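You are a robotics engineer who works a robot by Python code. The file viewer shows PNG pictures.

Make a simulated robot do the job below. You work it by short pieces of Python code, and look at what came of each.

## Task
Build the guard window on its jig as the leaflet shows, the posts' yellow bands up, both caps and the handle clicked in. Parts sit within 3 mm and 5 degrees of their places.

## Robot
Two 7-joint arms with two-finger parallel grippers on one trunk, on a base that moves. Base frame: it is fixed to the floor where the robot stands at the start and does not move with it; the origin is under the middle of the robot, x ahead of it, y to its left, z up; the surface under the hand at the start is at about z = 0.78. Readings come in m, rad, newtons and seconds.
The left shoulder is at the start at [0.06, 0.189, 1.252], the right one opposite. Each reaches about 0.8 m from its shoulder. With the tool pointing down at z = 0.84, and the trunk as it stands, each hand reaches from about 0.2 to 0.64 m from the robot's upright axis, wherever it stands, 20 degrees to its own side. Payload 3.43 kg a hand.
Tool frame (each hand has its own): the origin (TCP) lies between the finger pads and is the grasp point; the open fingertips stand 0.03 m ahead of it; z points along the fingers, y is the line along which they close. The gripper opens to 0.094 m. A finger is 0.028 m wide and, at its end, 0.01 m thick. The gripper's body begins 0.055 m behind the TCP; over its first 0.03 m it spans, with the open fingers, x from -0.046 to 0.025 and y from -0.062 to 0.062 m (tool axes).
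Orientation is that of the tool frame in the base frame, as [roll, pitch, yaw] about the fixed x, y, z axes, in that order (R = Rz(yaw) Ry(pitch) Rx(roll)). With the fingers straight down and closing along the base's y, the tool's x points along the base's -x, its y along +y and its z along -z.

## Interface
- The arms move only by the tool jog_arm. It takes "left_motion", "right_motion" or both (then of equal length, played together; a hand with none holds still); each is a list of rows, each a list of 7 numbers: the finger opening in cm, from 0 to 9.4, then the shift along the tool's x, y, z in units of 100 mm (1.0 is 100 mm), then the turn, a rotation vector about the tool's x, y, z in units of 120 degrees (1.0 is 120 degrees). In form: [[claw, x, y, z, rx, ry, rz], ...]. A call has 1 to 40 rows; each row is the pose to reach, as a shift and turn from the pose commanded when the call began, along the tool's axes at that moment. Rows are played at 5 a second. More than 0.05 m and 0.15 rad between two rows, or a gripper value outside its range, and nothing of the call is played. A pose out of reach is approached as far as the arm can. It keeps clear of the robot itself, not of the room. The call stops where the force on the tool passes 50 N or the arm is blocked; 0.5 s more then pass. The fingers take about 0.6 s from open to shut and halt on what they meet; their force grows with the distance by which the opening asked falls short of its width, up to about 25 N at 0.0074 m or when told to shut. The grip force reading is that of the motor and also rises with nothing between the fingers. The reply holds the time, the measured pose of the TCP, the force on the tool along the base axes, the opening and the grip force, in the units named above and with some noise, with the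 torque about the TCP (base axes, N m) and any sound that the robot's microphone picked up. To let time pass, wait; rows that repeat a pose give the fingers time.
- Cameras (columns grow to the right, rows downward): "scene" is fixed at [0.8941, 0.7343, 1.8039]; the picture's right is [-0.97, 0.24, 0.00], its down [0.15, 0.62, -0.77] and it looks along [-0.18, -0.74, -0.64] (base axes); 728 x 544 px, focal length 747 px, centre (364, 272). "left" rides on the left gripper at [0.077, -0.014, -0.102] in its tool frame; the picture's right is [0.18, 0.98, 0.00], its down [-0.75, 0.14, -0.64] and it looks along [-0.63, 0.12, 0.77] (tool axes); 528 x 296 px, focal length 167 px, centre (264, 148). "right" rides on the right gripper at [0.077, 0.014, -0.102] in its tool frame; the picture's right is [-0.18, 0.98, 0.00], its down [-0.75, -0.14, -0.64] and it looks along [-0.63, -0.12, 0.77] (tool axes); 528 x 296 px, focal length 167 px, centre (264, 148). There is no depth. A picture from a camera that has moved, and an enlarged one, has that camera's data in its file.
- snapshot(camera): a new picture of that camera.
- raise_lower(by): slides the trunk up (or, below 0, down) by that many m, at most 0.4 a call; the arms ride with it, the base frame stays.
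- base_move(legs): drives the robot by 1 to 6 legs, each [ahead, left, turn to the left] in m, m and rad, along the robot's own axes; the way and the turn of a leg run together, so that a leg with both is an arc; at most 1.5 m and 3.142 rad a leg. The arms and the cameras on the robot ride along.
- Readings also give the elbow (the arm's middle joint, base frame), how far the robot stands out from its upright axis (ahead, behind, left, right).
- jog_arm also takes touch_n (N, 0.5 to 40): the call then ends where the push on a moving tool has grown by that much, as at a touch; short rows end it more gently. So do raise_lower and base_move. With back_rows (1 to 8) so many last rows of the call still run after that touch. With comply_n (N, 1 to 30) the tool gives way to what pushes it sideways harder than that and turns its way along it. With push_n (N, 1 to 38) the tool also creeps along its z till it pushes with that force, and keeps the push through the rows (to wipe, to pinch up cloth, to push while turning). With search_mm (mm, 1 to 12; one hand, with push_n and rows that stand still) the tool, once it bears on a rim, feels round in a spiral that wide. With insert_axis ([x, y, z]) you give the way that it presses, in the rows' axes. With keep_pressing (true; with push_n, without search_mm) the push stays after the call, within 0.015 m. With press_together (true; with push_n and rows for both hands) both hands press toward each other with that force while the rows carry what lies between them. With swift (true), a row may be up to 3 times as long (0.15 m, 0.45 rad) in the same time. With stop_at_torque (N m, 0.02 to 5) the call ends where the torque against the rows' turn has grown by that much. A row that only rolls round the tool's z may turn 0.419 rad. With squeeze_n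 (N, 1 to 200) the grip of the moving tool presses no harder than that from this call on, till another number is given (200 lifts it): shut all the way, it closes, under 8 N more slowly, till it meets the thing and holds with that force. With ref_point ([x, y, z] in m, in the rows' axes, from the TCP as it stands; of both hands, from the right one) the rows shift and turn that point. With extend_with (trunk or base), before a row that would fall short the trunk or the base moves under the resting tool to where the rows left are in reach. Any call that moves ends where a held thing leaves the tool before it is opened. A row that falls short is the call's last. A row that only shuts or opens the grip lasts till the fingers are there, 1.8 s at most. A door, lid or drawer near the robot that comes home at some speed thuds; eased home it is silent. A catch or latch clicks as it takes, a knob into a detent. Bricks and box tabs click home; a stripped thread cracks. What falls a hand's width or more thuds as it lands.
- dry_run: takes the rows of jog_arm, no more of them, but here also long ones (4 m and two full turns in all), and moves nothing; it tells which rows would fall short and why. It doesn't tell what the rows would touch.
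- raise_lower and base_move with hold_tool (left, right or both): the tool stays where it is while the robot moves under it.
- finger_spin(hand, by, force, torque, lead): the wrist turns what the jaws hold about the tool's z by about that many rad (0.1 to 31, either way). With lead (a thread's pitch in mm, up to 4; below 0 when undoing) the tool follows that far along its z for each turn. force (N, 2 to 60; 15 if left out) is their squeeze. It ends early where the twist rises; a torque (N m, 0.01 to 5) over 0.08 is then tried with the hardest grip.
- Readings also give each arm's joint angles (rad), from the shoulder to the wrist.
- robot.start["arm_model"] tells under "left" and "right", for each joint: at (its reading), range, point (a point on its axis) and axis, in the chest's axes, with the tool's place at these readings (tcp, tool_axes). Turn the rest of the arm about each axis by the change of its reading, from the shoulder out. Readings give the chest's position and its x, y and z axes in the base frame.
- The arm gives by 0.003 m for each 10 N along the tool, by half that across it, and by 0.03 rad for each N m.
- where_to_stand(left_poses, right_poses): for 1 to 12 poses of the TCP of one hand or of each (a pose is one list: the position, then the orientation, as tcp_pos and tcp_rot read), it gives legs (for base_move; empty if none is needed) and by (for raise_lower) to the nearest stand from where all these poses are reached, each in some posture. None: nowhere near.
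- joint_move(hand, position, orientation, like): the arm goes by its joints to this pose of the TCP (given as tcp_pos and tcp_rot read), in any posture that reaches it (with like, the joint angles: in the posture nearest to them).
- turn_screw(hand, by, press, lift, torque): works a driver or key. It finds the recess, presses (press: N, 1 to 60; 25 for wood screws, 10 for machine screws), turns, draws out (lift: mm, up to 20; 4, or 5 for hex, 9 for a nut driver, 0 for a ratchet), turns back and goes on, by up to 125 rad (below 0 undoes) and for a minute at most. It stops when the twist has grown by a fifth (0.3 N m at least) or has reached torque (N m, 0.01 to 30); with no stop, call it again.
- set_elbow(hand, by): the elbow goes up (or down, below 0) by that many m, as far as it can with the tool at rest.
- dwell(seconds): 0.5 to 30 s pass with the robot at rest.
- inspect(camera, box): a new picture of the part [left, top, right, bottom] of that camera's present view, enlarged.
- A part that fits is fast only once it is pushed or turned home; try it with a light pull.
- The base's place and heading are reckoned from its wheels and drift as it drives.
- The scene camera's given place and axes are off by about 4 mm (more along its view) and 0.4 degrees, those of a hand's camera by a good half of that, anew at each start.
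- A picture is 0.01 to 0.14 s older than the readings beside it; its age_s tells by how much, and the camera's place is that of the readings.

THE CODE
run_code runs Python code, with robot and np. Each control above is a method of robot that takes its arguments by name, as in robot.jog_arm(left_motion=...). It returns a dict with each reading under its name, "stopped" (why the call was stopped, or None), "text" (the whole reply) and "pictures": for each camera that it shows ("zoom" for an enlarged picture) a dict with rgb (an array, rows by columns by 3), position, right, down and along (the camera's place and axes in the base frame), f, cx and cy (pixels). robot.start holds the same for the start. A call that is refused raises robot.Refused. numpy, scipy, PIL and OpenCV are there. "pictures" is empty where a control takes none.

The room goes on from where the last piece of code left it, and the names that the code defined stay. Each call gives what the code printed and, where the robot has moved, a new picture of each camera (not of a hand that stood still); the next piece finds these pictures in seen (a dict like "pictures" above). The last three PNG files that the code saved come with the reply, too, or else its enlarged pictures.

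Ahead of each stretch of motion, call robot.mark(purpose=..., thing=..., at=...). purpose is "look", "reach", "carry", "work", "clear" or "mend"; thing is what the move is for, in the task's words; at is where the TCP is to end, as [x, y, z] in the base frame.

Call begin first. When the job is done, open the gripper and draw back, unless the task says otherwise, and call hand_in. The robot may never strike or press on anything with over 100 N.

Request:
begin()

```text
The code runs in /workdir/runs/start0.
time_s: 0.0
left_tcp_pos: [0.3931, 0.1276, 1.047]
left_tcp_rot: [-3.141, 0.001, 3.14]
left_wrist_force: [-0.1, 0.7, 1.1]
left_moment: [0.03, 0.02, -0.03]
left_width: 0.0939
left_finger_force: 0.0
left_joint angles: [-0.176, 0.367, 0.443, 1.913, 0.002, 0.417, 0.175]
left_elbow: [0.2561, 0.1543, 1.4866]
right_tcp_pos: [0.2387, -0.4989, 1.0998]
right_tcp_rot: [3.139, -0.003, 3.141]
right_wrist_force: [-0.2, 0.1, -0.1]
right_moment: [0.0, 0.02, 0.0]
right_width: 0.0939
right_finger_force: 0.2
right_joint angles: [1.051, 0.316, 0.34, 1.874, 0.0, 0.613, -1.051]
right_elbow: [0.1481, -0.3398, 1.5084]
trunk travel left (down, up): [-0.824, 0.166]
robot x, y, heading: [0.0013, 0.0003, 0.001]
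stands out: [0.44, 0.23, 0.264, 0.562]
chest position: [-0.0003, -0.0016, 1.2524]
chest axes: [[1.0, 0.0, -0.001], [0.0, 1.0, 0.0011], [0.001, -0.0011, 1.0]]
at 0 s; pictures: scene, right, left
```

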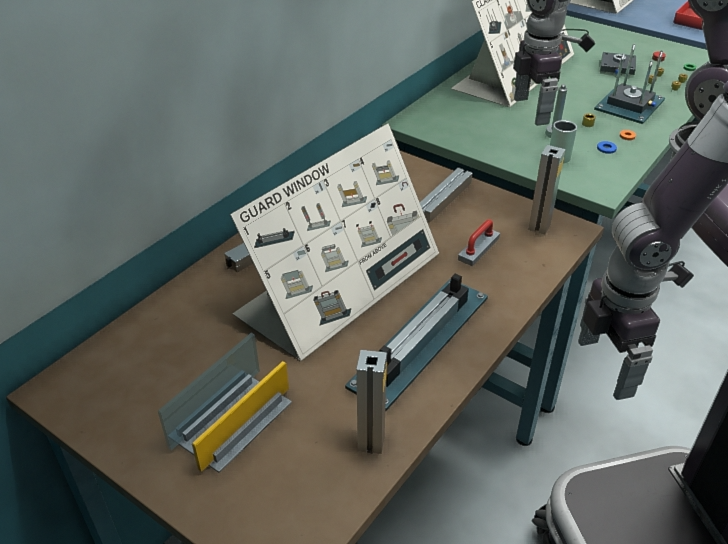

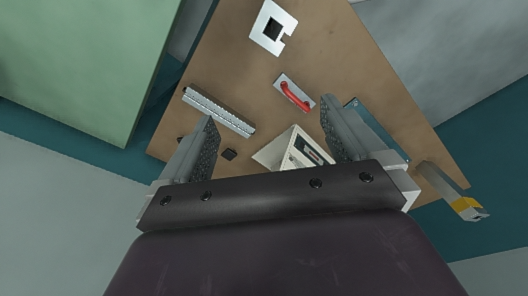

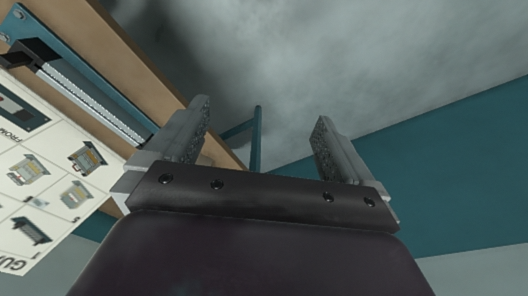

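```python
from PIL import Image
def save(p,name,scale=1):
    im=Image.fromarray(p['rgb'])
    if scale!=1: im=im.resize((int(im.width*scale),int(im.height*scale)),Image.LANCZOS)
    im.save(name)
r=robot.inspect(camera='scene',box=[220,110,450,370])
print(r['text']); print({k:v for k,v in r['pictures']['zoom'].items() if k!='rgb'}, r['pictures']['zoom']['rgb'].shape)
save(r['pictures']['zoom'],'a.png')
print(robot.start.keys()); print(robot.start['arm_model'])
```

```text
2.09 times; it has an f, cx and cy of its own
{'position': array([0.8941, 0.7343, 1.8039]), 'right': array([-0.9713,  0.238 ,  0.    ]), 'down': array([ 0.1529,  0.6237, -0.7666]), 'along': array([-0.1825, -0.7445, -0.6421]), 'f': 1563.6, 'cx': 424.7, 'cy': 339.0, 'age_s': 0.067} (544, 728, 3)
dict_keys(['stopped', 'text', 'time_s', 'left_tcp_pos', 'left_tcp_rot', 'left_wrist_force', 'left_moment', 'left_width', 'left_finger_force', 'left_joint angles', 'left_elbow', 'right_tcp_pos', 'right_tcp_rot', 'right_wrist_force', 'right_moment', 'right_width', 'right_finger_force', 'right_joint angles', 'right_elbow', 'trunk travel left (down, up)', 'robot x, y, heading', 'stands out', 'chest position', 'chest axes', 'pictures', 'arm_model'])
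{'left': {'at': [-0.17698, 0.36582, 0.44349, 1.91358, 0.00157, 0.41748, 0.17523], 'range': [[-2.25147, 2.25147], [-0.31416, 2.70526], [-0.45379, 1.65806], [0.03491, 2.56563], [-2.86234, 2.86234], [-2.00713, 0.95993], [-3.00197, 3.00197]], 'point': [[0.0588, 0.1901, -0.0997], [0.0587, 0.1902, 0.0003], [0.1145, 0.1803, 0.1486], [0.251, 0.156, 0.2332], [0.3169, 0.1442, 0.1683], [0.3907, 0.1308, 0.0003], [0.3909, 0.1307, -0.0697]], 'axis': [[-0.001, 0.0011, 1.0], [0.176, 0.9844, -0.0009], [0.176, 0.9844, -0.0009], [0.176, 0.9844, -0.0009], [-0.4012, 0.0725, 0.9131], [0.1745, 0.9846, -0.0015], [-0.0021, 0.0019, 1.0]], 'slides': [False, False, False, False, False, False, False], 'tcp': [0.3912, 0.1304, -0.2047], 'tool_axes': [[-1.0, 0.0002, -0.0021], [0.0002, 1.0, -0.0019], [0.0021, -0.0019, -1.0]]}, 'right': {'at': [1.04999, 0.31538, 0.34086, 1.87379, -0.00017, 0.61174, -1.04999], 'range': [[-2.25147, 2.25147], [-0.31416, 2.70526], [-0.45379, 1.65806], [0.03491, 2.56563], [-2.86234, 2.86234], [-2.00713, 0.95993], [-3.00197, 3.00197]], 'point': [[0.0588, -0.1876, -0.0993], [0.0587, -0.1875, 0.0007], [0.083, -0.23, 0.1517], [0.1448, -0.3378, 0.2565], [0.1837, -0.4056, 0.2056], [0.2364, -0.4973, 0.0552], [0.2365, -0.4974, -0.0148]], 'axis': [[0.001, -0.0011, -1.0], [0.8674, 0.4976, 0.0004], [0.8674, 0.4976, 0.0004], [0.8674, 0.4976, 0.0004], [0.2865, -0.4989, -0.8179], [0.8674, 0.4977, 0.0003], [0.0009, -0.0009, -1.0]], 'slides': [False, False, False, False, False, False, False], 'tcp': [0.2366, -0.4975, -0.1498], 'tool_axes': [[-1.0, -0.0001, -0.0009], [-0.0001, 1.0, -0.0009], [0.0009, -0.0009, -1.0]]}}
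at 0 s; pictures: a.png
```

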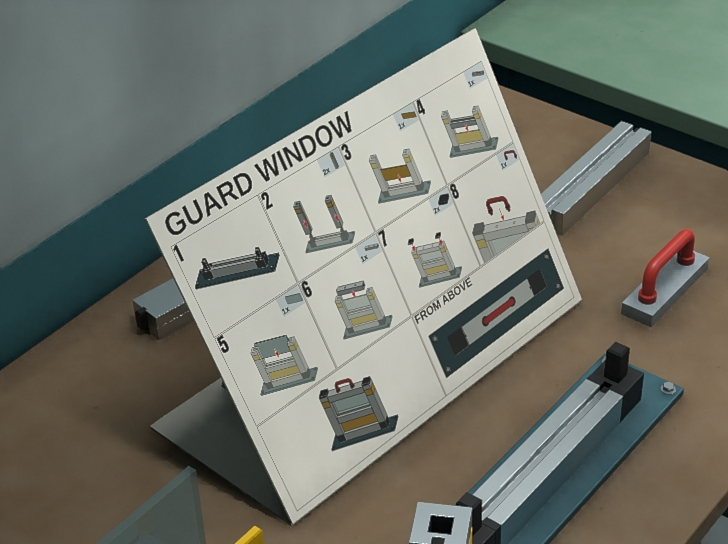

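```python
def zoom(cam,box,name=None):
    r=robot.inspect(camera=cam,box=list(box))
    p=r['pictures']['zoom']
    if name: save(p,name)
    return p
z1=zoom('scene',[235,180,355,270],'a.png')
z2=zoom('scene',[315,140,435,230],'b.png')
z3=zoom('scene',[260,230,380,335],'c.png')
```

```text
at 0 s; pictures: a.png, b.png, c.png
```

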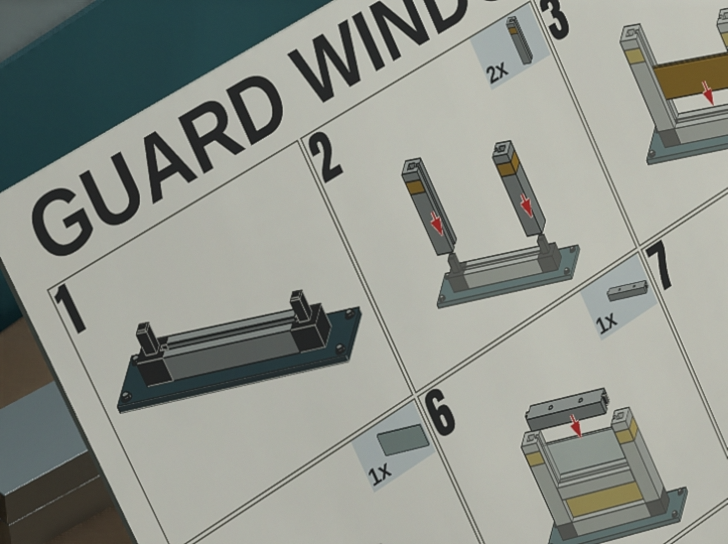

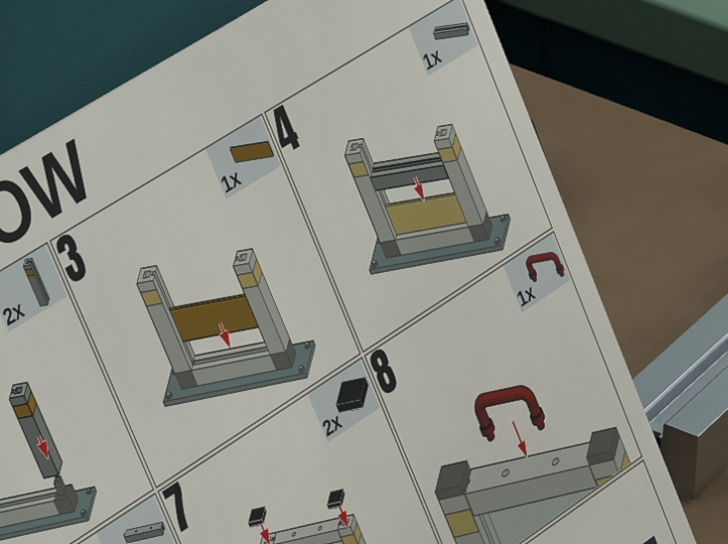

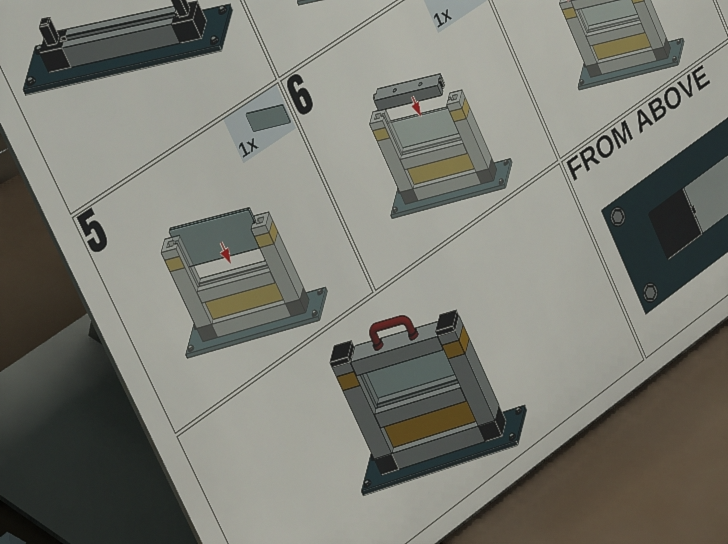

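```python
z4=zoom('scene',[335,260,505,420],'a.png')
z5=zoom('scene',[140,325,310,480],'b.png')
z6=zoom('scene',[410,130,590,275],'c.png')
```

```text
at 0 s; pictures: a.png, b.png, c.png
```

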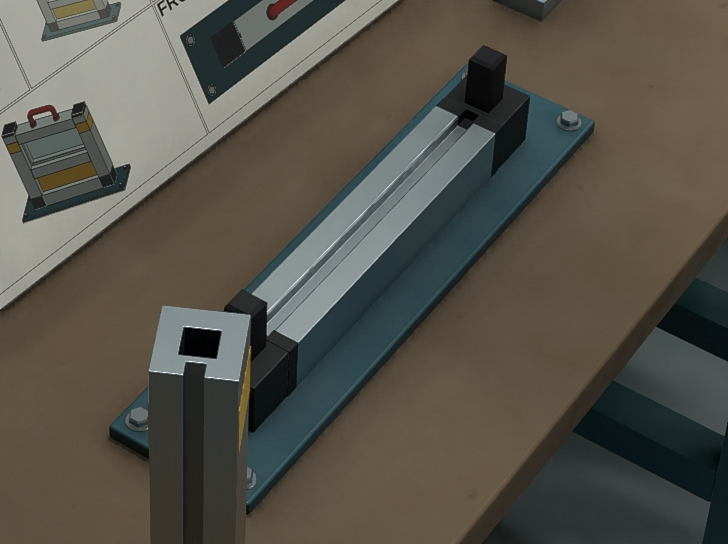

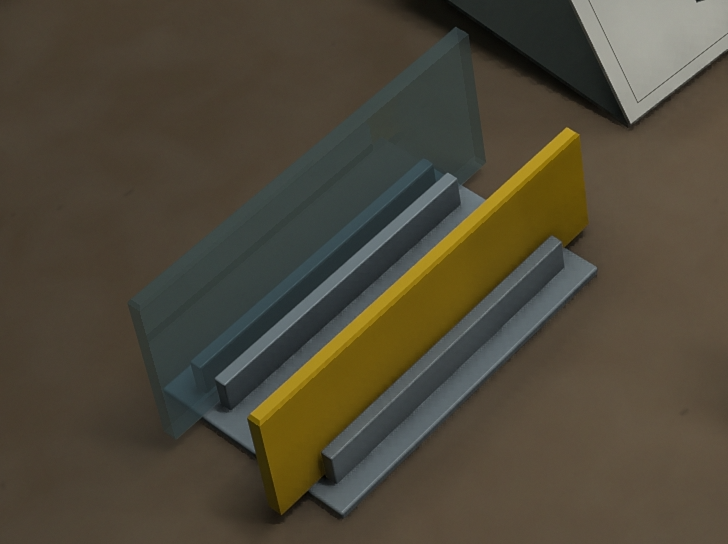

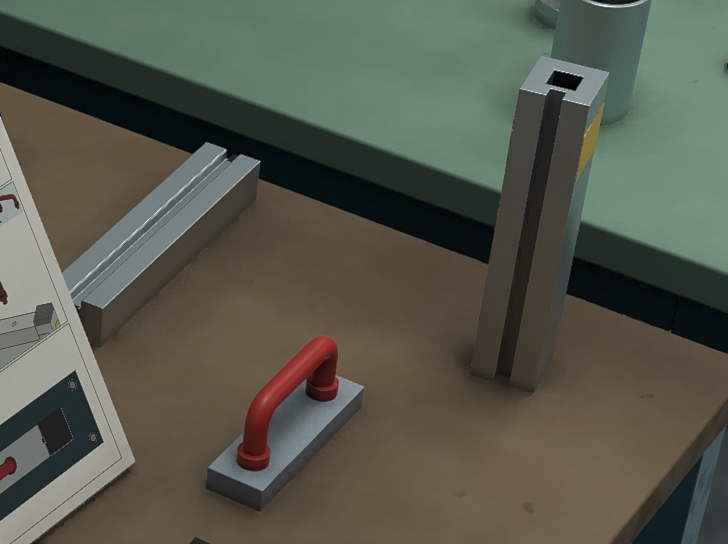

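```python
z7=zoom('right',[140,0,360,180],'a.png')
z8=zoom('scene',[205,220,285,290],'b.png')
z9=zoom('right',[320,70,528,240],'c.png')
for c,p in robot.start['pictures'].items(): print(c,{k:v for k,v in p.items() if k!='rgb'})
def ray(p,u,v):
    d=np.array(p['along'])+np.array(p['right'])*(u-p['cx'])/p['f']+np.array(p['down'])*(v-p['cy'])/p['f']
    return np.array(p['position']),d/np.linalg.norm(d)
def hit(p,u,v,z):
    o,d=ray(p,u,v); return o+d*(z-o[2])/d[2]
def proj(p,X):
    d=np.array(X,float)-np.array(p['position'])
    w=d@np.array(p['along'])
    return np.stack([p['cx']+p['f']*(d@np.array(p['right']))/w,p['cy']+p['f']*(d@np.array(p['down']))/w],-1)
def tri(obs):
    A=np.zeros((3,3));b=np.zeros(3)
    for p,u,v in obs:
        o,d=ray(p,u,v);M=np.eye(3)-np.outer(d,d);A+=M;b+=M@o
    X=np.linalg.solve(A,b)
    return X,[np.round(proj(p,X)-[u,v],1) for p,u,v in obs]
np.set_printoptions(precision=4,suppress=True)
S0=robot.start['pictures']['scene']
for n,uv in dict(tabFL=(8,398),tabFR=(603,226),tabbot=(350,544),post1=(371,450),post2=(539,232),jig1=(385,408),jig2=(487,297),jig3=(347,386),handle=(478,250),rail=(452,190),rail2=(235,265),rack=(225,440),leaf1=(300,360),leaf2=(438,253),leaf3=(233,315)).items():
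    print(n,hit(S0,*uv,0.78))
```

```text
scene {'position': array([0.8941, 0.7343, 1.8039]), 'right': array([-0.9713,  0.238 ,  0.    ]), 'down': array([ 0.1529,  0.6237, -0.7666]), 'along': array([-0.1825, -0.7445, -0.6421]), 'f': 747.3, 'cx': 364.0, 'cy': 272.0, 'age_s': 0.067}
right {'position': array([ 0.1613, -0.486 ,  1.2024]), 'right': array([1.841e-01, 9.829e-01, 2.000e-04]), 'down': array([ 0.7543, -0.1415,  0.6411]), 'along': array([ 0.6302, -0.1179, -0.7674]), 'f': 167.3, 'cx': 264.0, 'cy': 148.0, 'age_s': 0.035}
left {'position': array([0.3168, 0.1148, 1.148 ]), 'right': array([-1.843e-01,  9.828e-01,  2.000e-04]), 'down': array([0.7538, 0.1412, 0.6418]), 'along': array([ 0.6308,  0.1184, -0.7668]), 'f': 167.3, 'cx': 264.0, 'cy': 148.0, 'age_s': 0.022}
tabFL [ 1.3003 -0.2649  0.78  ]
tabFR [ 0.0292 -0.4821  0.78  ]
tabbot [0.7733 0.1541 0.78  ]
post1 [ 0.7014 -0.0028  0.78  ]
post2 [ 0.1818 -0.4959  0.78  ]
jig1 [ 0.6557 -0.0835  0.78  ]
jig2 [ 0.377  -0.3152  0.78  ]
jig3 [ 0.7092 -0.1489  0.78  ]
handle [ 0.3402 -0.4665  0.78  ]
rail [ 0.3185 -0.706   0.78  ]
rail2 [ 0.8679 -0.542   0.78  ]
rack [ 0.935  -0.0811  0.78  ]
leaf1 [ 0.7804 -0.2324  0.78  ]
leaf2 [ 0.4294 -0.4774  0.78  ]
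leaf3 [ 0.889  -0.3853  0.78  ]
at 0 s; pictures: a.png, b.png, c.png
```

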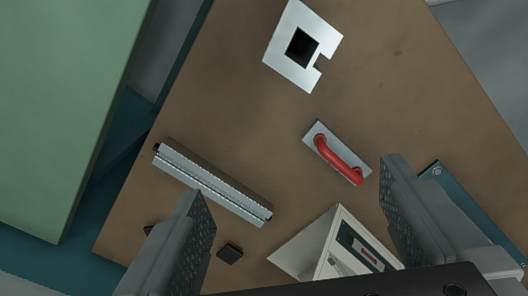

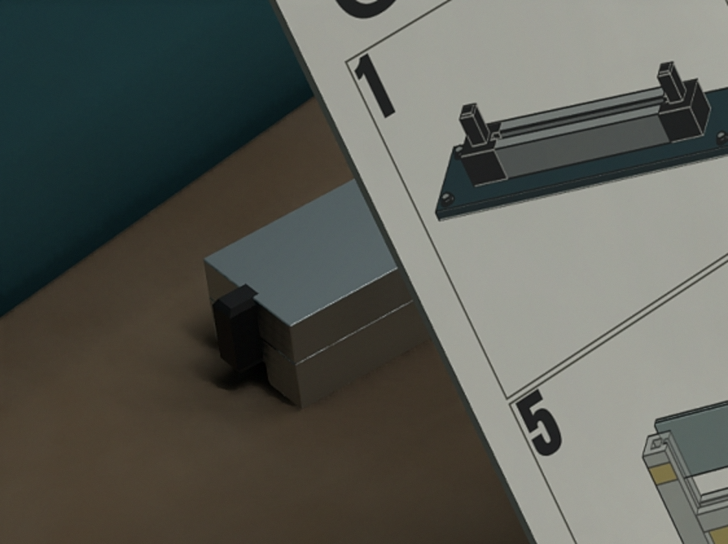

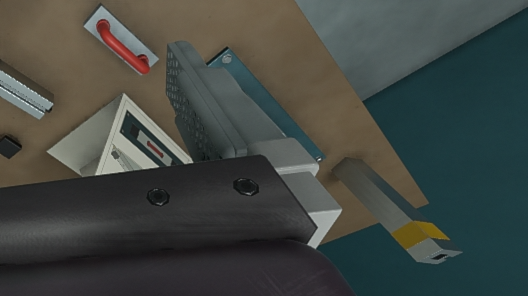

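```python
import cv2
def zc(cam,u,v,k=6,name=None):
    W,H=(728,544) if cam=='scene' else (528,296)
    w,h=W/k,H/k
    l=min(max(u-w/2,0),W-w); t=min(max(v-h/2,0),H-h)
    return zoom(cam,[l,t,l+w,t+h],name)
A1=zc('scene',372,385,6,'a.png')
A2=zc('scene',455,300,6,'b.png')
A3=zc('scene',372,430,6,'c.png')
for p in (A1,A2,A3): print(p['f'],p['cx'],p['cy'])
```

```text
4481.4 316.0 -405.6
4481.4 -181.7 104.1
4481.4 316.0 -675.5
at 0 s; pictures: a.png, b.png, c.png
```

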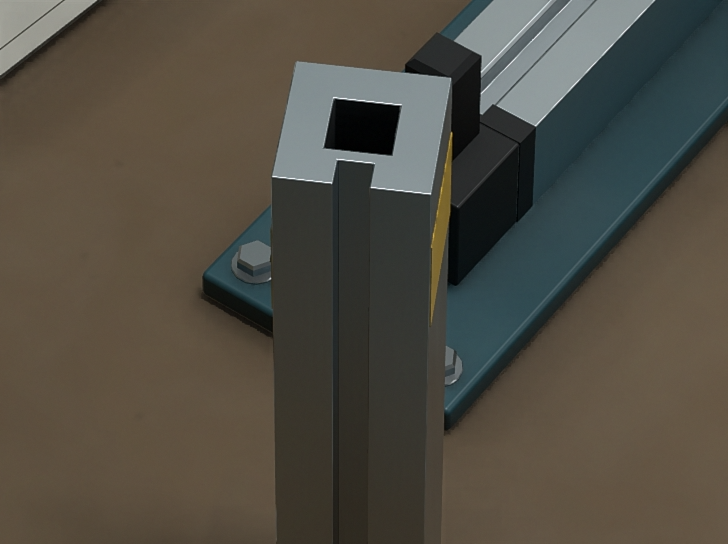

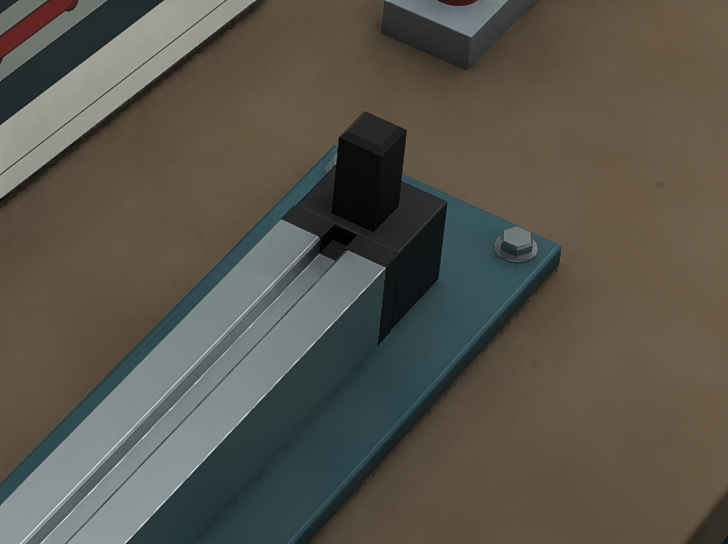

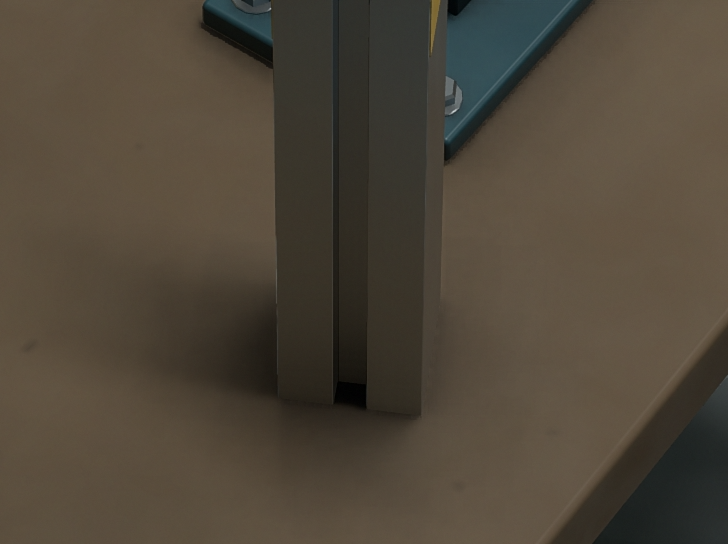

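```python
B1=zc('scene',548,190,5.5,'a.png')
B2=zc('right',274,30,5,'b.png')
B3=zc('right',295,92,5,'c.png')
```

```text
at 0 s; pictures: a.png, b.png, c.png
```

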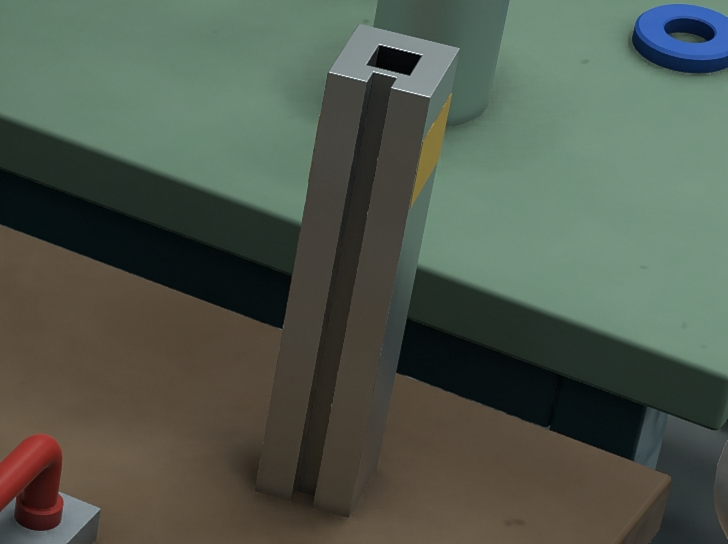

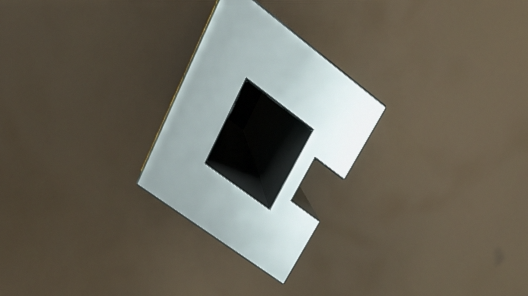

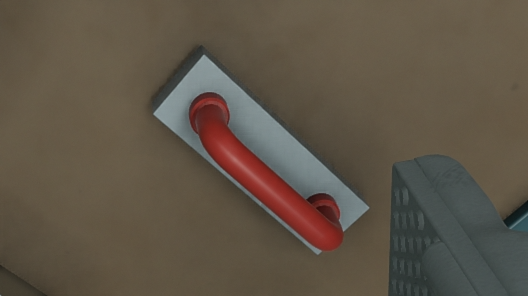

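```python
for a,b in [((328,72),(283,283)),((430,97),(385,107)),((360,25),(138,183)),((367,65),(271,209)),((410,75),(313,129)),((422,55),(246,78)),((380,45),(205,162))]:
    print(tri([(B1,*a),(B2,*b)]))
def vert_z(p,u,v,xy):
    o,d=ray(p,u,v); t=(np.array(xy)-o[:2])@d[:2]/(d[:2]@d[:2]); return o+t*d
X1=tri([(B1,328,72),(B2,283,283)])[0]; X2=tri([(B1,430,97),(B2,385,107)])[0]
print(vert_z(B1,256,489,X1[:2]),vert_z(B1,349,516,X2[:2]),np.linalg.norm(X1-X2))
print('holder')
for a,b in [((208,467),(318,254)),((260,492),(369,208)),((364,386),(204,54))]:
    print(tri([(z6,*a),(B3,*b)]))
print('post near')
for zt in (0.77,0.78,0.79):
  b1=hit(A3,278,399,zt);b2=hit(A3,421,415,zt)
  print(b1,b2,np.linalg.norm(b1-b2),vert_z(A1,273,177,b1[:2]),vert_z(A1,430,194,b2[:2]))
```

```text
(array([ 0.2105, -0.4822,  0.9955]), [array([17.4,  5.2]), array([-12.6,  30.5])])
(array([ 0.1819, -0.4574,  0.9966]), [array([14.4,  1.7]), array([-11.7,  29.9])])
(array([ 0.1859, -0.509 ,  0.9974]), [array([16.4,  4.4]), array([-10.2,  32.8])])
(array([ 0.1953, -0.4824,  0.9969]), [array([15.9,  3.8]), array([-11.3,  30.2])])
(array([ 0.183 , -0.472 ,  0.9975]), [array([15.1,  2.4]), array([-11.3,  31.2])])
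(array([ 0.1727, -0.4838,  0.9979]), [array([15. ,  2.1]), array([-10.2,  33.2])])
(array([ 0.1846, -0.4944,  0.9973]), [array([15.6,  3.5]), array([-10.3,  31.5])])
[ 0.2157 -0.4851  0.8009] [ 0.1861 -0.4598  0.8004] 0.037839176246841424
holder
(array([ 0.3965, -0.4215,  0.8076]), [array([12.8,  7.1]), array([-8. , 14.1])])
(array([ 0.375, -0.395,  0.807]), [array([12.8,  6.1]), array([-8.2, 14.1])])
(array([ 0.2839, -0.469 ,  0.8118]), [array([12.1,  4.7]), array([-7.5, 16.5])])
post near
[ 0.7218 -0.013   0.77  ] [0.6844 0.0017 0.77  ] 0.040212950268243744 [ 0.722  -0.013   0.9712] [0.6852 0.0015 0.9708]
[ 0.7235 -0.0058  0.78  ] [0.6865 0.0088 0.78  ] 0.039824005977033304 [ 0.7237 -0.0058  0.9792] [0.6872 0.0086 0.9788]
[0.7252 0.0014 0.79  ] [0.6885 0.0159 0.79  ] 0.039435061685822864 [0.7253 0.0014 0.9873] [0.6892 0.0157 0.9869]
at 0 s; pictures: none, as the robot has not moved
```

```python
C1=zc('scene',628,355,6,'a.png')
C2=zc('scene',545,85,6,'b.png')
C3=zc('scene',630,470,3,'c.png')
```

```text
at 0 s; pictures: a.png, b.png, c.png
```

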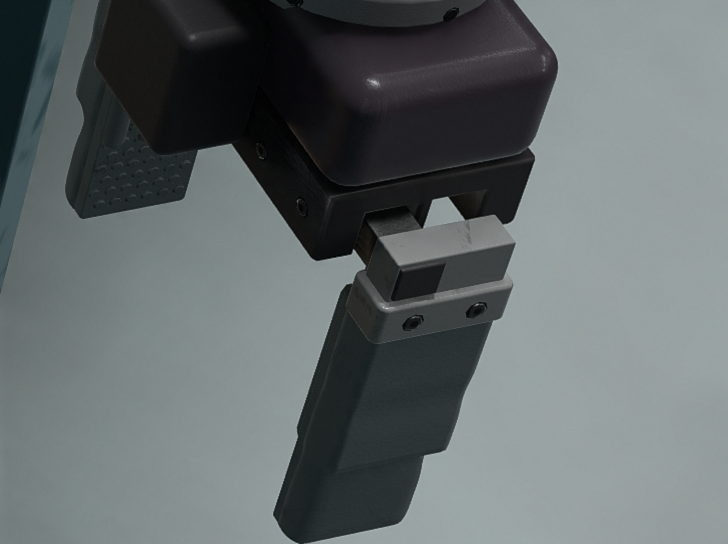

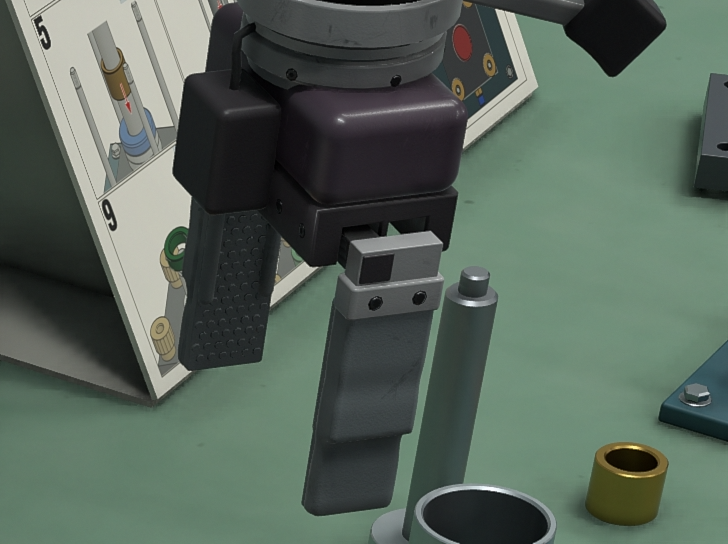

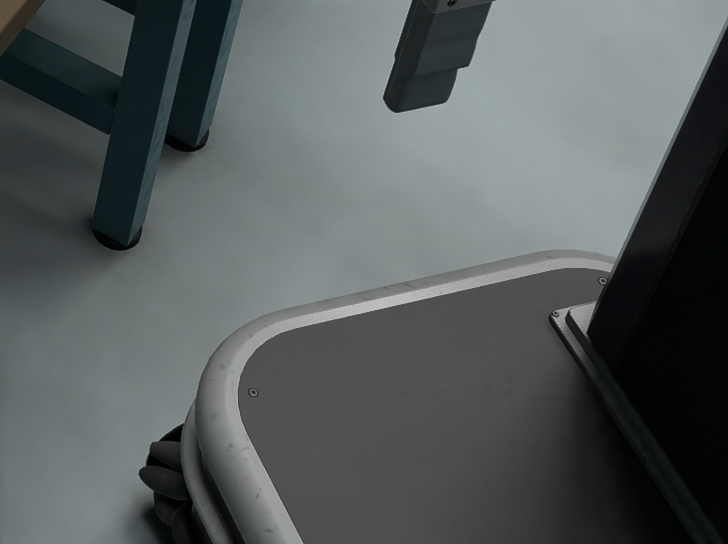

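```python
from scipy.spatial.transform import Rotation as Rot
from scipy.optimize import least_squares
def pose(r,h): return np.array(r[h+'_tcp_pos']),Rot.from_euler('xyz',r[h+'_tcp_rot']).as_matrix()
for h,p in (('left',C1),('right',C2)):
    t,R=pose(robot.start,h)
    for x in (-0.014,0.014):
        for y in (-0.047,0.047):
            print(h,x,y,proj(p,t+R@[x,y,0.03]), proj(robot.start['pictures'][h],t+R@[x,y,0.03]))
for z in (0.15,0.2,0.25,0.3,0.35):
    print(z,hit(C3,400,283,z),hit(C3,215,480,z),hit(C3,550,313,z),hit(C3,588,332,z))
print('feet',hit(C3,117,235,0.01),hit(C3,187,138,0.01))
D1=zoom('right',[140,70,400,216],'a.png')
D2=zoom('left',[128,70,388,216],'b.png')
D3=zoom('right',[160,70,300,180],'c.png')
```

```text
left -0.014 -0.047 [ 97.2317 275.9882] [209.0932 125.2462]
left -0.014 0.047 [286.887  570.9182] [306.7431 140.3759]
left 0.014 -0.047 [203.3331 256.1703] [208.3733  96.2453]
left 0.014 0.047 [399.3452 548.2564] [317.7992 115.4148]
right -0.014 -0.047 [204.2831 423.5796] [221.7598 140.1658]
right -0.014 0.047 [316.3818 555.3557] [318.2913 125.4778]
right 0.014 -0.047 [280.0769 414.1809] [210.951  115.5369]
right 0.014 0.047 [395.3936 545.0603] [319.0326  96.9451]
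0.15 [-0.0516 -0.2777  0.15  ] [ 0.1914 -0.1372  0.15  ] [-0.1637 -0.2177  0.15  ] [-0.1852 -0.1922  0.15  ]
0.2 [-0.023  -0.2471  0.2   ] [ 0.2127 -0.1108  0.2   ] [-0.1317 -0.1889  0.2   ] [-0.1525 -0.1642  0.2   ]
0.25 [ 0.0056 -0.2165  0.25  ] [ 0.2339 -0.0845  0.25  ] [-0.0997 -0.1601  0.25  ] [-0.1199 -0.1362  0.25  ]
0.3 [ 0.0342 -0.1859  0.3   ] [ 0.2551 -0.0581  0.3   ] [-0.0678 -0.1313  0.3   ] [-0.0873 -0.1082  0.3   ]
0.35 [ 0.0628 -0.1553  0.35  ] [ 0.2764 -0.0318  0.35  ] [-0.0358 -0.1026  0.35  ] [-0.0546 -0.0802  0.35  ]
feet [ 0.1103 -0.4809  0.01  ] [-0.0077 -0.5773  0.01  ]
at 0 s; pictures: a.png, b.png, c.png
```

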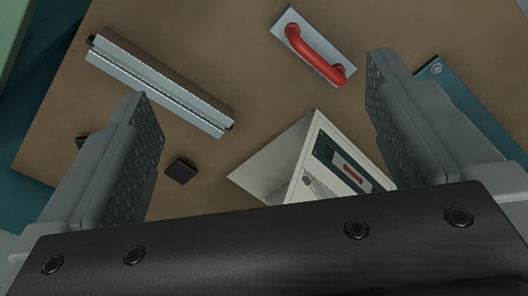

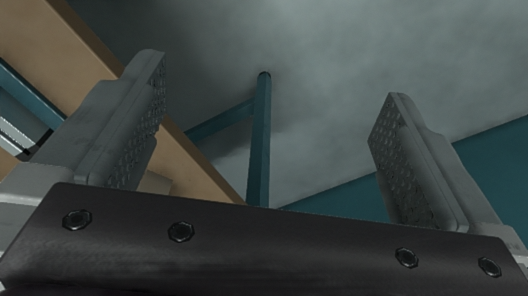

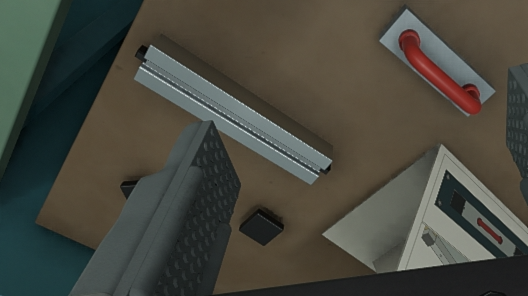

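```python
def grid(ps,name,cols=2,scale=1,gamma=1.0):
    ims=[Image.fromarray((255*(p['rgb']/255.)**gamma).astype(np.uint8)) for p in ps]
    ims=[i.resize((int(i.width*scale),int(i.height*scale)),Image.LANCZOS) for i in ims]
    w=max(i.width for i in ims);h=max(i.height for i in ims)
    G=Image.new('RGB',(w*cols,h*((len(ims)+cols-1)//cols)))
    for k,i in enumerate(ims): G.paste(i,((k%cols)*w,(k//cols)*h))
    G.save(name)
FR1=zc('right',213,130,6);FR2=zc('right',322,112,6);FL1=zc('left',206,112,6);FL2=zc('left',315,130,6)
grid([FR1,FR2,FL1,FL2],'a.png',gamma=0.7)
SR1=zc('right',186,200,6);SR2=zc('right',341,180,6);SL1=zc('left',191,181,6);SL2=zc('left',349,200,6)
grid([SR1,SR2,SL1,SL2],'b.png',gamma=0.6)
```

```text
at 0 s; pictures: a.png, b.png
```

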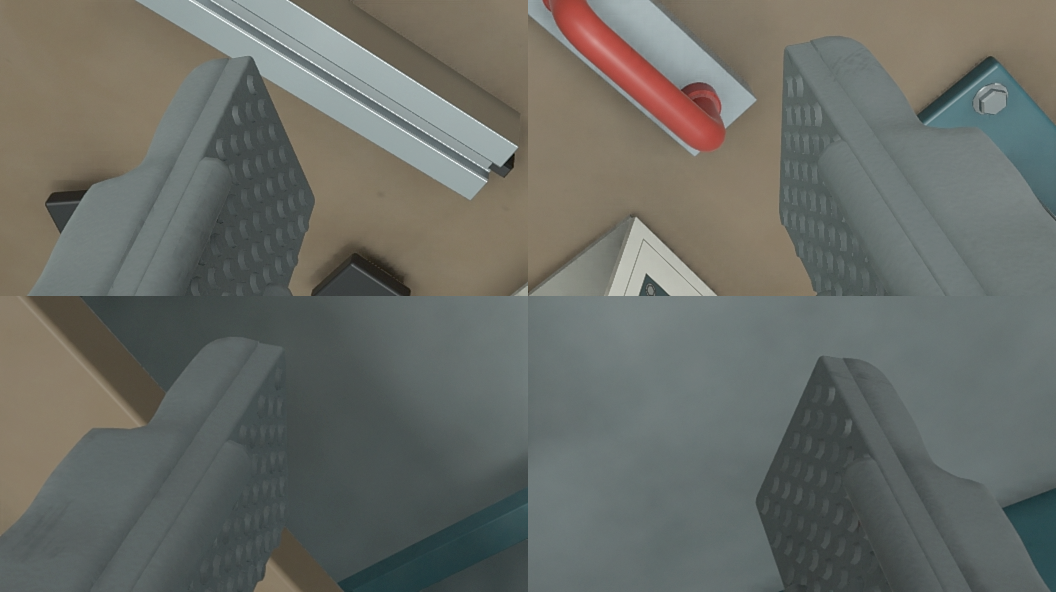

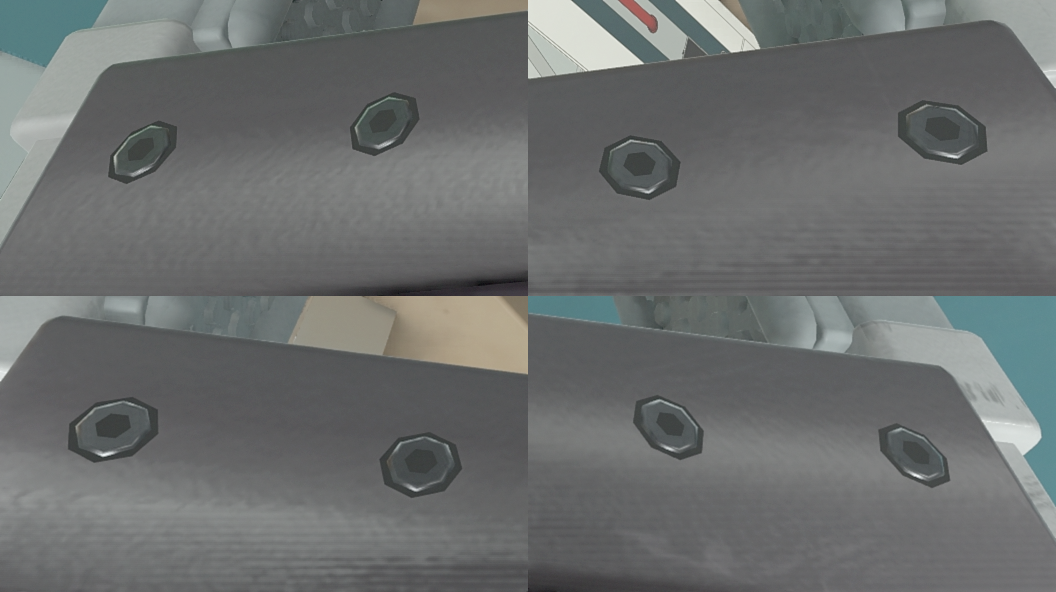

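```python
for i in range(3):
    for h in ('left','right'):
        r=robot.snapshot(camera=h); p=r['pictures'][h]
        print(h,p['position'],p['right'],p['down'],p['along'],list(r.keys()))
print(r['text'])
```

```text
left [0.3168 0.1148 1.148 ] [-0.1843  0.9828  0.0002] [0.7538 0.1412 0.6418] [ 0.6308  0.1184 -0.7668] ['stopped', 'text', 'taken', 'pictures']
right [ 0.1613 -0.486   1.2024] [0.1841 0.9829 0.0002] [ 0.7543 -0.1415  0.6411] [ 0.6302 -0.1179 -0.7674] ['stopped', 'text', 'taken', 'pictures']
left [0.3168 0.1148 1.148 ] [-0.1843  0.9828  0.0002] [0.7538 0.1412 0.6418] [ 0.6308  0.1184 -0.7668] ['stopped', 'text', 'taken', 'pictures']
right [ 0.1613 -0.486   1.2024] [0.1841 0.9829 0.0002] [ 0.7543 -0.1415  0.6411] [ 0.6302 -0.1179 -0.7674] ['stopped', 'text', 'taken', 'pictures']
left [0.3168 0.1148 1.148 ] [-0.1843  0.9828  0.0002] [0.7538 0.1412 0.6418] [ 0.6308  0.1184 -0.7668] ['stopped', 'text', 'taken', 'pictures']
right [ 0.1613 -0.486   1.2024] [0.1841 0.9829 0.0002] [ 0.7543 -0.1415  0.6411] [ 0.6302 -0.1179 -0.7674] ['stopped', 'text', 'taken', 'pictures']
taken
at 0 s; pictures: none, as the robot has not moved
```

```python
def orth(M):
    U,_,V=np.linalg.svd(M); return U@V
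def camR(p): return orth(np.array([p['right'],p['down'],p['along']],float).T)
def mk_mount(s):
    az=np.arctan2(0.1842,0.9829); el=np.arcsin(0.7671)
    al=np.array([-np.cos(el)*np.cos(az),-s*np.cos(el)*np.sin(az),np.sin(el)])
    ri=np.array([-s*np.sin(az),np.cos(az),0]); do=np.cross(al,ri)
    return np.array([0.077,s*0.0137,-0.102]),np.array([ri,do,al]).T
MOUNT={'left':mk_mount(-1),'right':mk_mount(1)}
def toolpose(p,h):
    tm,Rm=MOUNT[h]; R=camR(p)@Rm.T; return np.array(p['position'])-R@tm,R
for h in MOUNT:
    t,R=toolpose(robot.start['pictures'][h],h); print(h,t,Rot.from_matrix(R).as_euler('xyz'))
for p in [z1,z2,z3,z4,z5,z6,z8,S0,A1,A2,A3,B1,C1,C2,C3]: p['cam']='scene'; p['stand']=0
for p in [z7,z9,B2,B3,D1,D3,FR1,FR2,SR1,SR2,robot.start['pictures']['right']]: p['cam']='right'; p['stand']=0
for p in [D2,FL1,FL2,SL1,SL2,robot.start['pictures']['left']]: p['cam']='left'; p['stand']=0

# ---- general bundle adjustment
P={}; PRI={}
def par(n,v,s=None):
    P[n]=np.array(v,float).copy(); PRI[n]=(np.array(v,float).copy(),None if s is None else np.broadcast_to(np.array(s,float),np.shape(v)).copy())
par('scene',np.zeros(6),[.004,.004,.008,.007,.007,.007])
par('left',np.zeros(6),[.002,.002,.003,.004,.004,.004]);par('right',np.zeros(6),[.002,.002,.003,.004,.004,.004])
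par('tip',[0.0135,0.03,0.0],[0.001,0.0005,0.0005]); par('scr',[0.02,0.02,0.04,-0.06],0.02)
OBS=[]
def Rz(a): c,s=np.cos(a),np.sin(a); return np.array([[c,-s,0],[s,c,0],[0,0,1]])
STC={}
def standT(k,Q=None):
    Q=Q or P
    if ('st%d'%k) not in Q: return np.eye(3),np.zeros(3)
    s=Q['st%d'%k]; R=Rz(s[2]); c=STC[k]
    return R,c-R@c+np.array([s[0],s[1],0])
def truecam(p,Q=None):
    Q=Q or P
    if '_R' not in p: p['_R']=camR(p)
    d=Q[p['cam']]; R=p['_R']; o=np.array(p['position'])+R@d[:3]; R=R@cv2.Rodrigues(d[3:].copy())[0]
    if p['cam']!='scene':
        Rs,ts=standT(p['stand'],Q); o=Rs@o+ts; R=Rs@R
    return o,R
def wtool(p,Q=None):
    if '_T' not in p: p['_T']=toolpose(p,p['cam'])
    t,R=p['_T']; Rs,ts=standT(p['stand'],Q); return Rs@t+ts,Rs@R
def proj(p,X,Q=None):
    o,R=truecam(p,Q); c=(np.array(X,float)-o)@R
    return np.stack([p['cx']+p['f']*c[...,0]/c[...,2],p['cy']+p['f']*c[...,1]/c[...,2]],-1)
def ray(p,u,v):
    o,R=truecam(p); d=R@[(u-p['cx'])/p['f'],(v-p['cy'])/p['f'],1]; return o,d/np.linalg.norm(d)
def ob(p,uv,fn,s=1.5,tag=''): OBS.append((p,np.array(uv,float),fn,s,tag))
def tipf(ph,sx,sy,w=0.094):
    def f(Q):
        t,R=wtool(ph,Q); a=Q['tip']; return t+R@[sx*a[0],sy*(w/2+a[2]),a[1]]
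    return f
def scrf(ph,k):
    def f(Q):
        t,R=wtool(ph,Q); a=Q['scr']; return t+R@[a[0],np.sign(k)*a[abs(k)],a[3]]
    return f
def solve(verbose=True,only=None,thr=0):
    names=[n for n in P if only is None or n in only]; sz=[P[n].size for n in names]; idx=np.cumsum([0]+sz)
    def un(x):
        Q=dict(P); Q.update({n:x[idx[i]:idx[i+1]] for i,n in enumerate(names)}); return Q
    def res(x):
        Q=un(x); r=[((proj(p,fn(Q),Q)-uv)/s).ravel() for p,uv,fn,s,_ in OBS]
        r+=[(Q[n]-PRI[n][0])/PRI[n][1] for n in names if PRI[n][1] is not None]
        return np.concatenate(r)
    s=least_squares(res,np.concatenate([P[n] for n in names]),x_scale=0.001,loss='soft_l1',f_scale=2)
    P.update({k:v.copy() for k,v in un(s.x).items()})
    sd=np.sqrt(np.diag(np.linalg.pinv(s.jac.T@s.jac)))
    if verbose:
        for i,n in enumerate(names): print(n,P[n],'+-',sd[idx[i]:idx[i+1]])
        print([(t,np.round(proj(p,fn(P))-uv,1).tolist()) for p,uv,fn,s_,t in OBS if np.abs(proj(p,fn(P))-uv).max()>thr])
PL,PR=robot.start['pictures']['left'],robot.start['pictures']['right']
ob(C1,(81,218),tipf(PL,-1,-1),2);ob(C1,(184,199),tipf(PL,1,-1),2);ob(C1,(273,515),tipf(PL,-1,1),2)
ob(C2,(189,370),tipf(PR,-1,-1),2);ob(C2,(262,360),tipf(PR,1,-1),2);ob(C2,(302,503),tipf(PR,-1,1),2)
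ob(FR1,(250,56),tipf(PR,1,-1));ob(FR1,(315,201),tipf(PR,-1,-1));ob(FR2,(784-528,47),tipf(PR,1,1));ob(FR2,(779-528,218),tipf(PR,-1,1))
ob(FL1,(285,347-296),tipf(PL,1,-1));ob(FL1,(288,517-296),tipf(PL,-1,-1),3);ob(FL2,(821-528,355-296),tipf(PL,1,1));ob(FL2,(755-528,502-296),tipf(PL,-1,1))
ob(SR1,(143,152),scrf(PR,-2),1);ob(SR1,(384.5,124),scrf(PR,-1),1);ob(SR2,(640-528,167.5),scrf(PR,1),1);ob(SR2,(942.5-528,132),scrf(PR,2),1)
ob(SL1,(113,429.5-296),scrf(PL,-2),1);ob(SL1,(421,464.5-296),scrf(PL,-1),1);ob(SL2,(668.5-528,427.5-296),scrf(PL,1),1);ob(SL2,(914-528,456-296),scrf(PL,2),1)
# posts: x,y,yaw (groove direction)
par('zt',[0.78],0.02); par('post',[0.02,0.2,0.0085],[0.001,0.01,0.002])
par('pR',[0.18,-0.49,0.8]);par('pL',[0.70,-0.02,1.2])
def postf(n,sx,sy,top=1,hole=False):
    def f(Q):
        a=Q[n];w=Q['post'][2 if hole else 0]; return np.array([a[0],a[1],Q['zt'][0]+top*Q['post'][1]])+Rz(a[2])@[sx*w,sy*w,0]
    return f
for uv,s in [((328,72),(1,-1)),((430,97),(1,1)),((460,48),(-1,1)),((360,25),(-1,-1))]: ob(B1,uv,postf('pR',*s),tag='pR')
for uv,s in [((367,65),(1,-1)),((410,75),(1,1)),((422,55),(-1,1)),((380,45),(-1,-1))]: ob(B1,uv,postf('pR',*s,hole=True),tag='pRh')
for uv,s in [((283,283),(1,-1)),((385,107),(1,1)),((138,183),(-1,-1))]: ob(B2,uv,postf('pR',*s),tag='pR')
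for uv,s in [((271,209),(1,-1)),((313,129),(1,1)),((246,78),(-1,1)),((205,162),(-1,-1))]: ob(B2,uv,postf('pR',*s,hole=True),tag='pRh')
ob(B1,(256,489),postf('pR',1,-1,0));ob(B1,(349,516),postf('pR',1,1,0))
for uv,s in [((273,177),(1,-1)),((430,194),(1,1)),((451,78),(-1,1)),((296,62),(-1,-1))]: ob(A1,uv,postf('pL',*s),tag='pL')
for uv,s in [((324,148),(1,-1)),((392,155),(1,1)),((401,105),(-1,1)),((334,98),(-1,-1))]: ob(A1,uv,postf('pL',*s,hole=True),tag='pLh')
ob(A3,(278,399),postf('pL',1,-1,0));ob(A3,(421,415),postf('pL',1,1,0))
def pt(n,obs,s=1.5):
    par(n,tri(obs)[0])
    for p,u,v in obs: ob(p,(u,v),(lambda Q,n=n:Q[n]),s,n)
pt('h1',[(z6,208,467),(B3,318,254)]);pt('h2',[(z6,260,492),(B3,369,208)]);pt('h3',[(z6,364,386),(B3,204,54)])
pt('boltRF',[(A2,517,237),(FR2,993-528,101)])
solve(thr=2)
```

```text
left [0.3938 0.1285 1.046 ] [ 3.1413  0.0003 -3.1415]
right [ 0.2383 -0.4997  1.1004] [ 3.1413 -0.0005 -3.1415]
scene [ 0.0008  0.0068 -0.0014 -0.006   0.0022  0.004 ] +- [0.0018 0.0025 0.0027 0.0018 0.0011 0.0012]
left [-0.0006  0.0008  0.0012  0.0009  0.0003 -0.0012] +- [0.0003 0.0005 0.0007 0.0025 0.0021 0.001 ]
right [-0.0015  0.0005  0.     -0.0058 -0.0003  0.0031] +- [0.0003 0.0004 0.0007 0.0022 0.0018 0.0009]
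tip [0.0137 0.03   0.0006] +- [0.0001 0.0005 0.0002]
scr [ 0.0236  0.0218  0.0397 -0.063 ] +- [0.0007 0.0003 0.0005 0.0008]
zt [0.781] +- [0.0012]
post [0.0196 0.1984 0.0085] +- [0.0001 0.0009 0.0001]
pR [ 0.1822 -0.4811  0.8462] +- [0.0003 0.0002 0.0051]
pL [0.7    0.002  1.1821] +- [0.0009 0.0008 0.0067]
h1 [ 0.3998 -0.4166  0.7954] +- [0.0009 0.0009 0.0013]
h2 [ 0.3783 -0.3894  0.7943] +- [0.0009 0.0008 0.0013]
h3 [ 0.2853 -0.4655  0.7958] +- [0.0008 0.0008 0.0014]
boltRF [ 0.3985 -0.2874  0.7939] +- [0.0007 0.0008 0.001 ]
[]
at 0 s; pictures: none, as the robot has not moved
```

```python
E1=zoom('left',[0,0,160,90]);E2=zoom('left',[40,80,200,170]);E3=zc('right',465,203,6);E4=zoom('left',[0,150,260,296])
grid([E1,E2,E3,E4],'a.png',gamma=0.8)
```

```text
at 0 s; pictures: a.png
```

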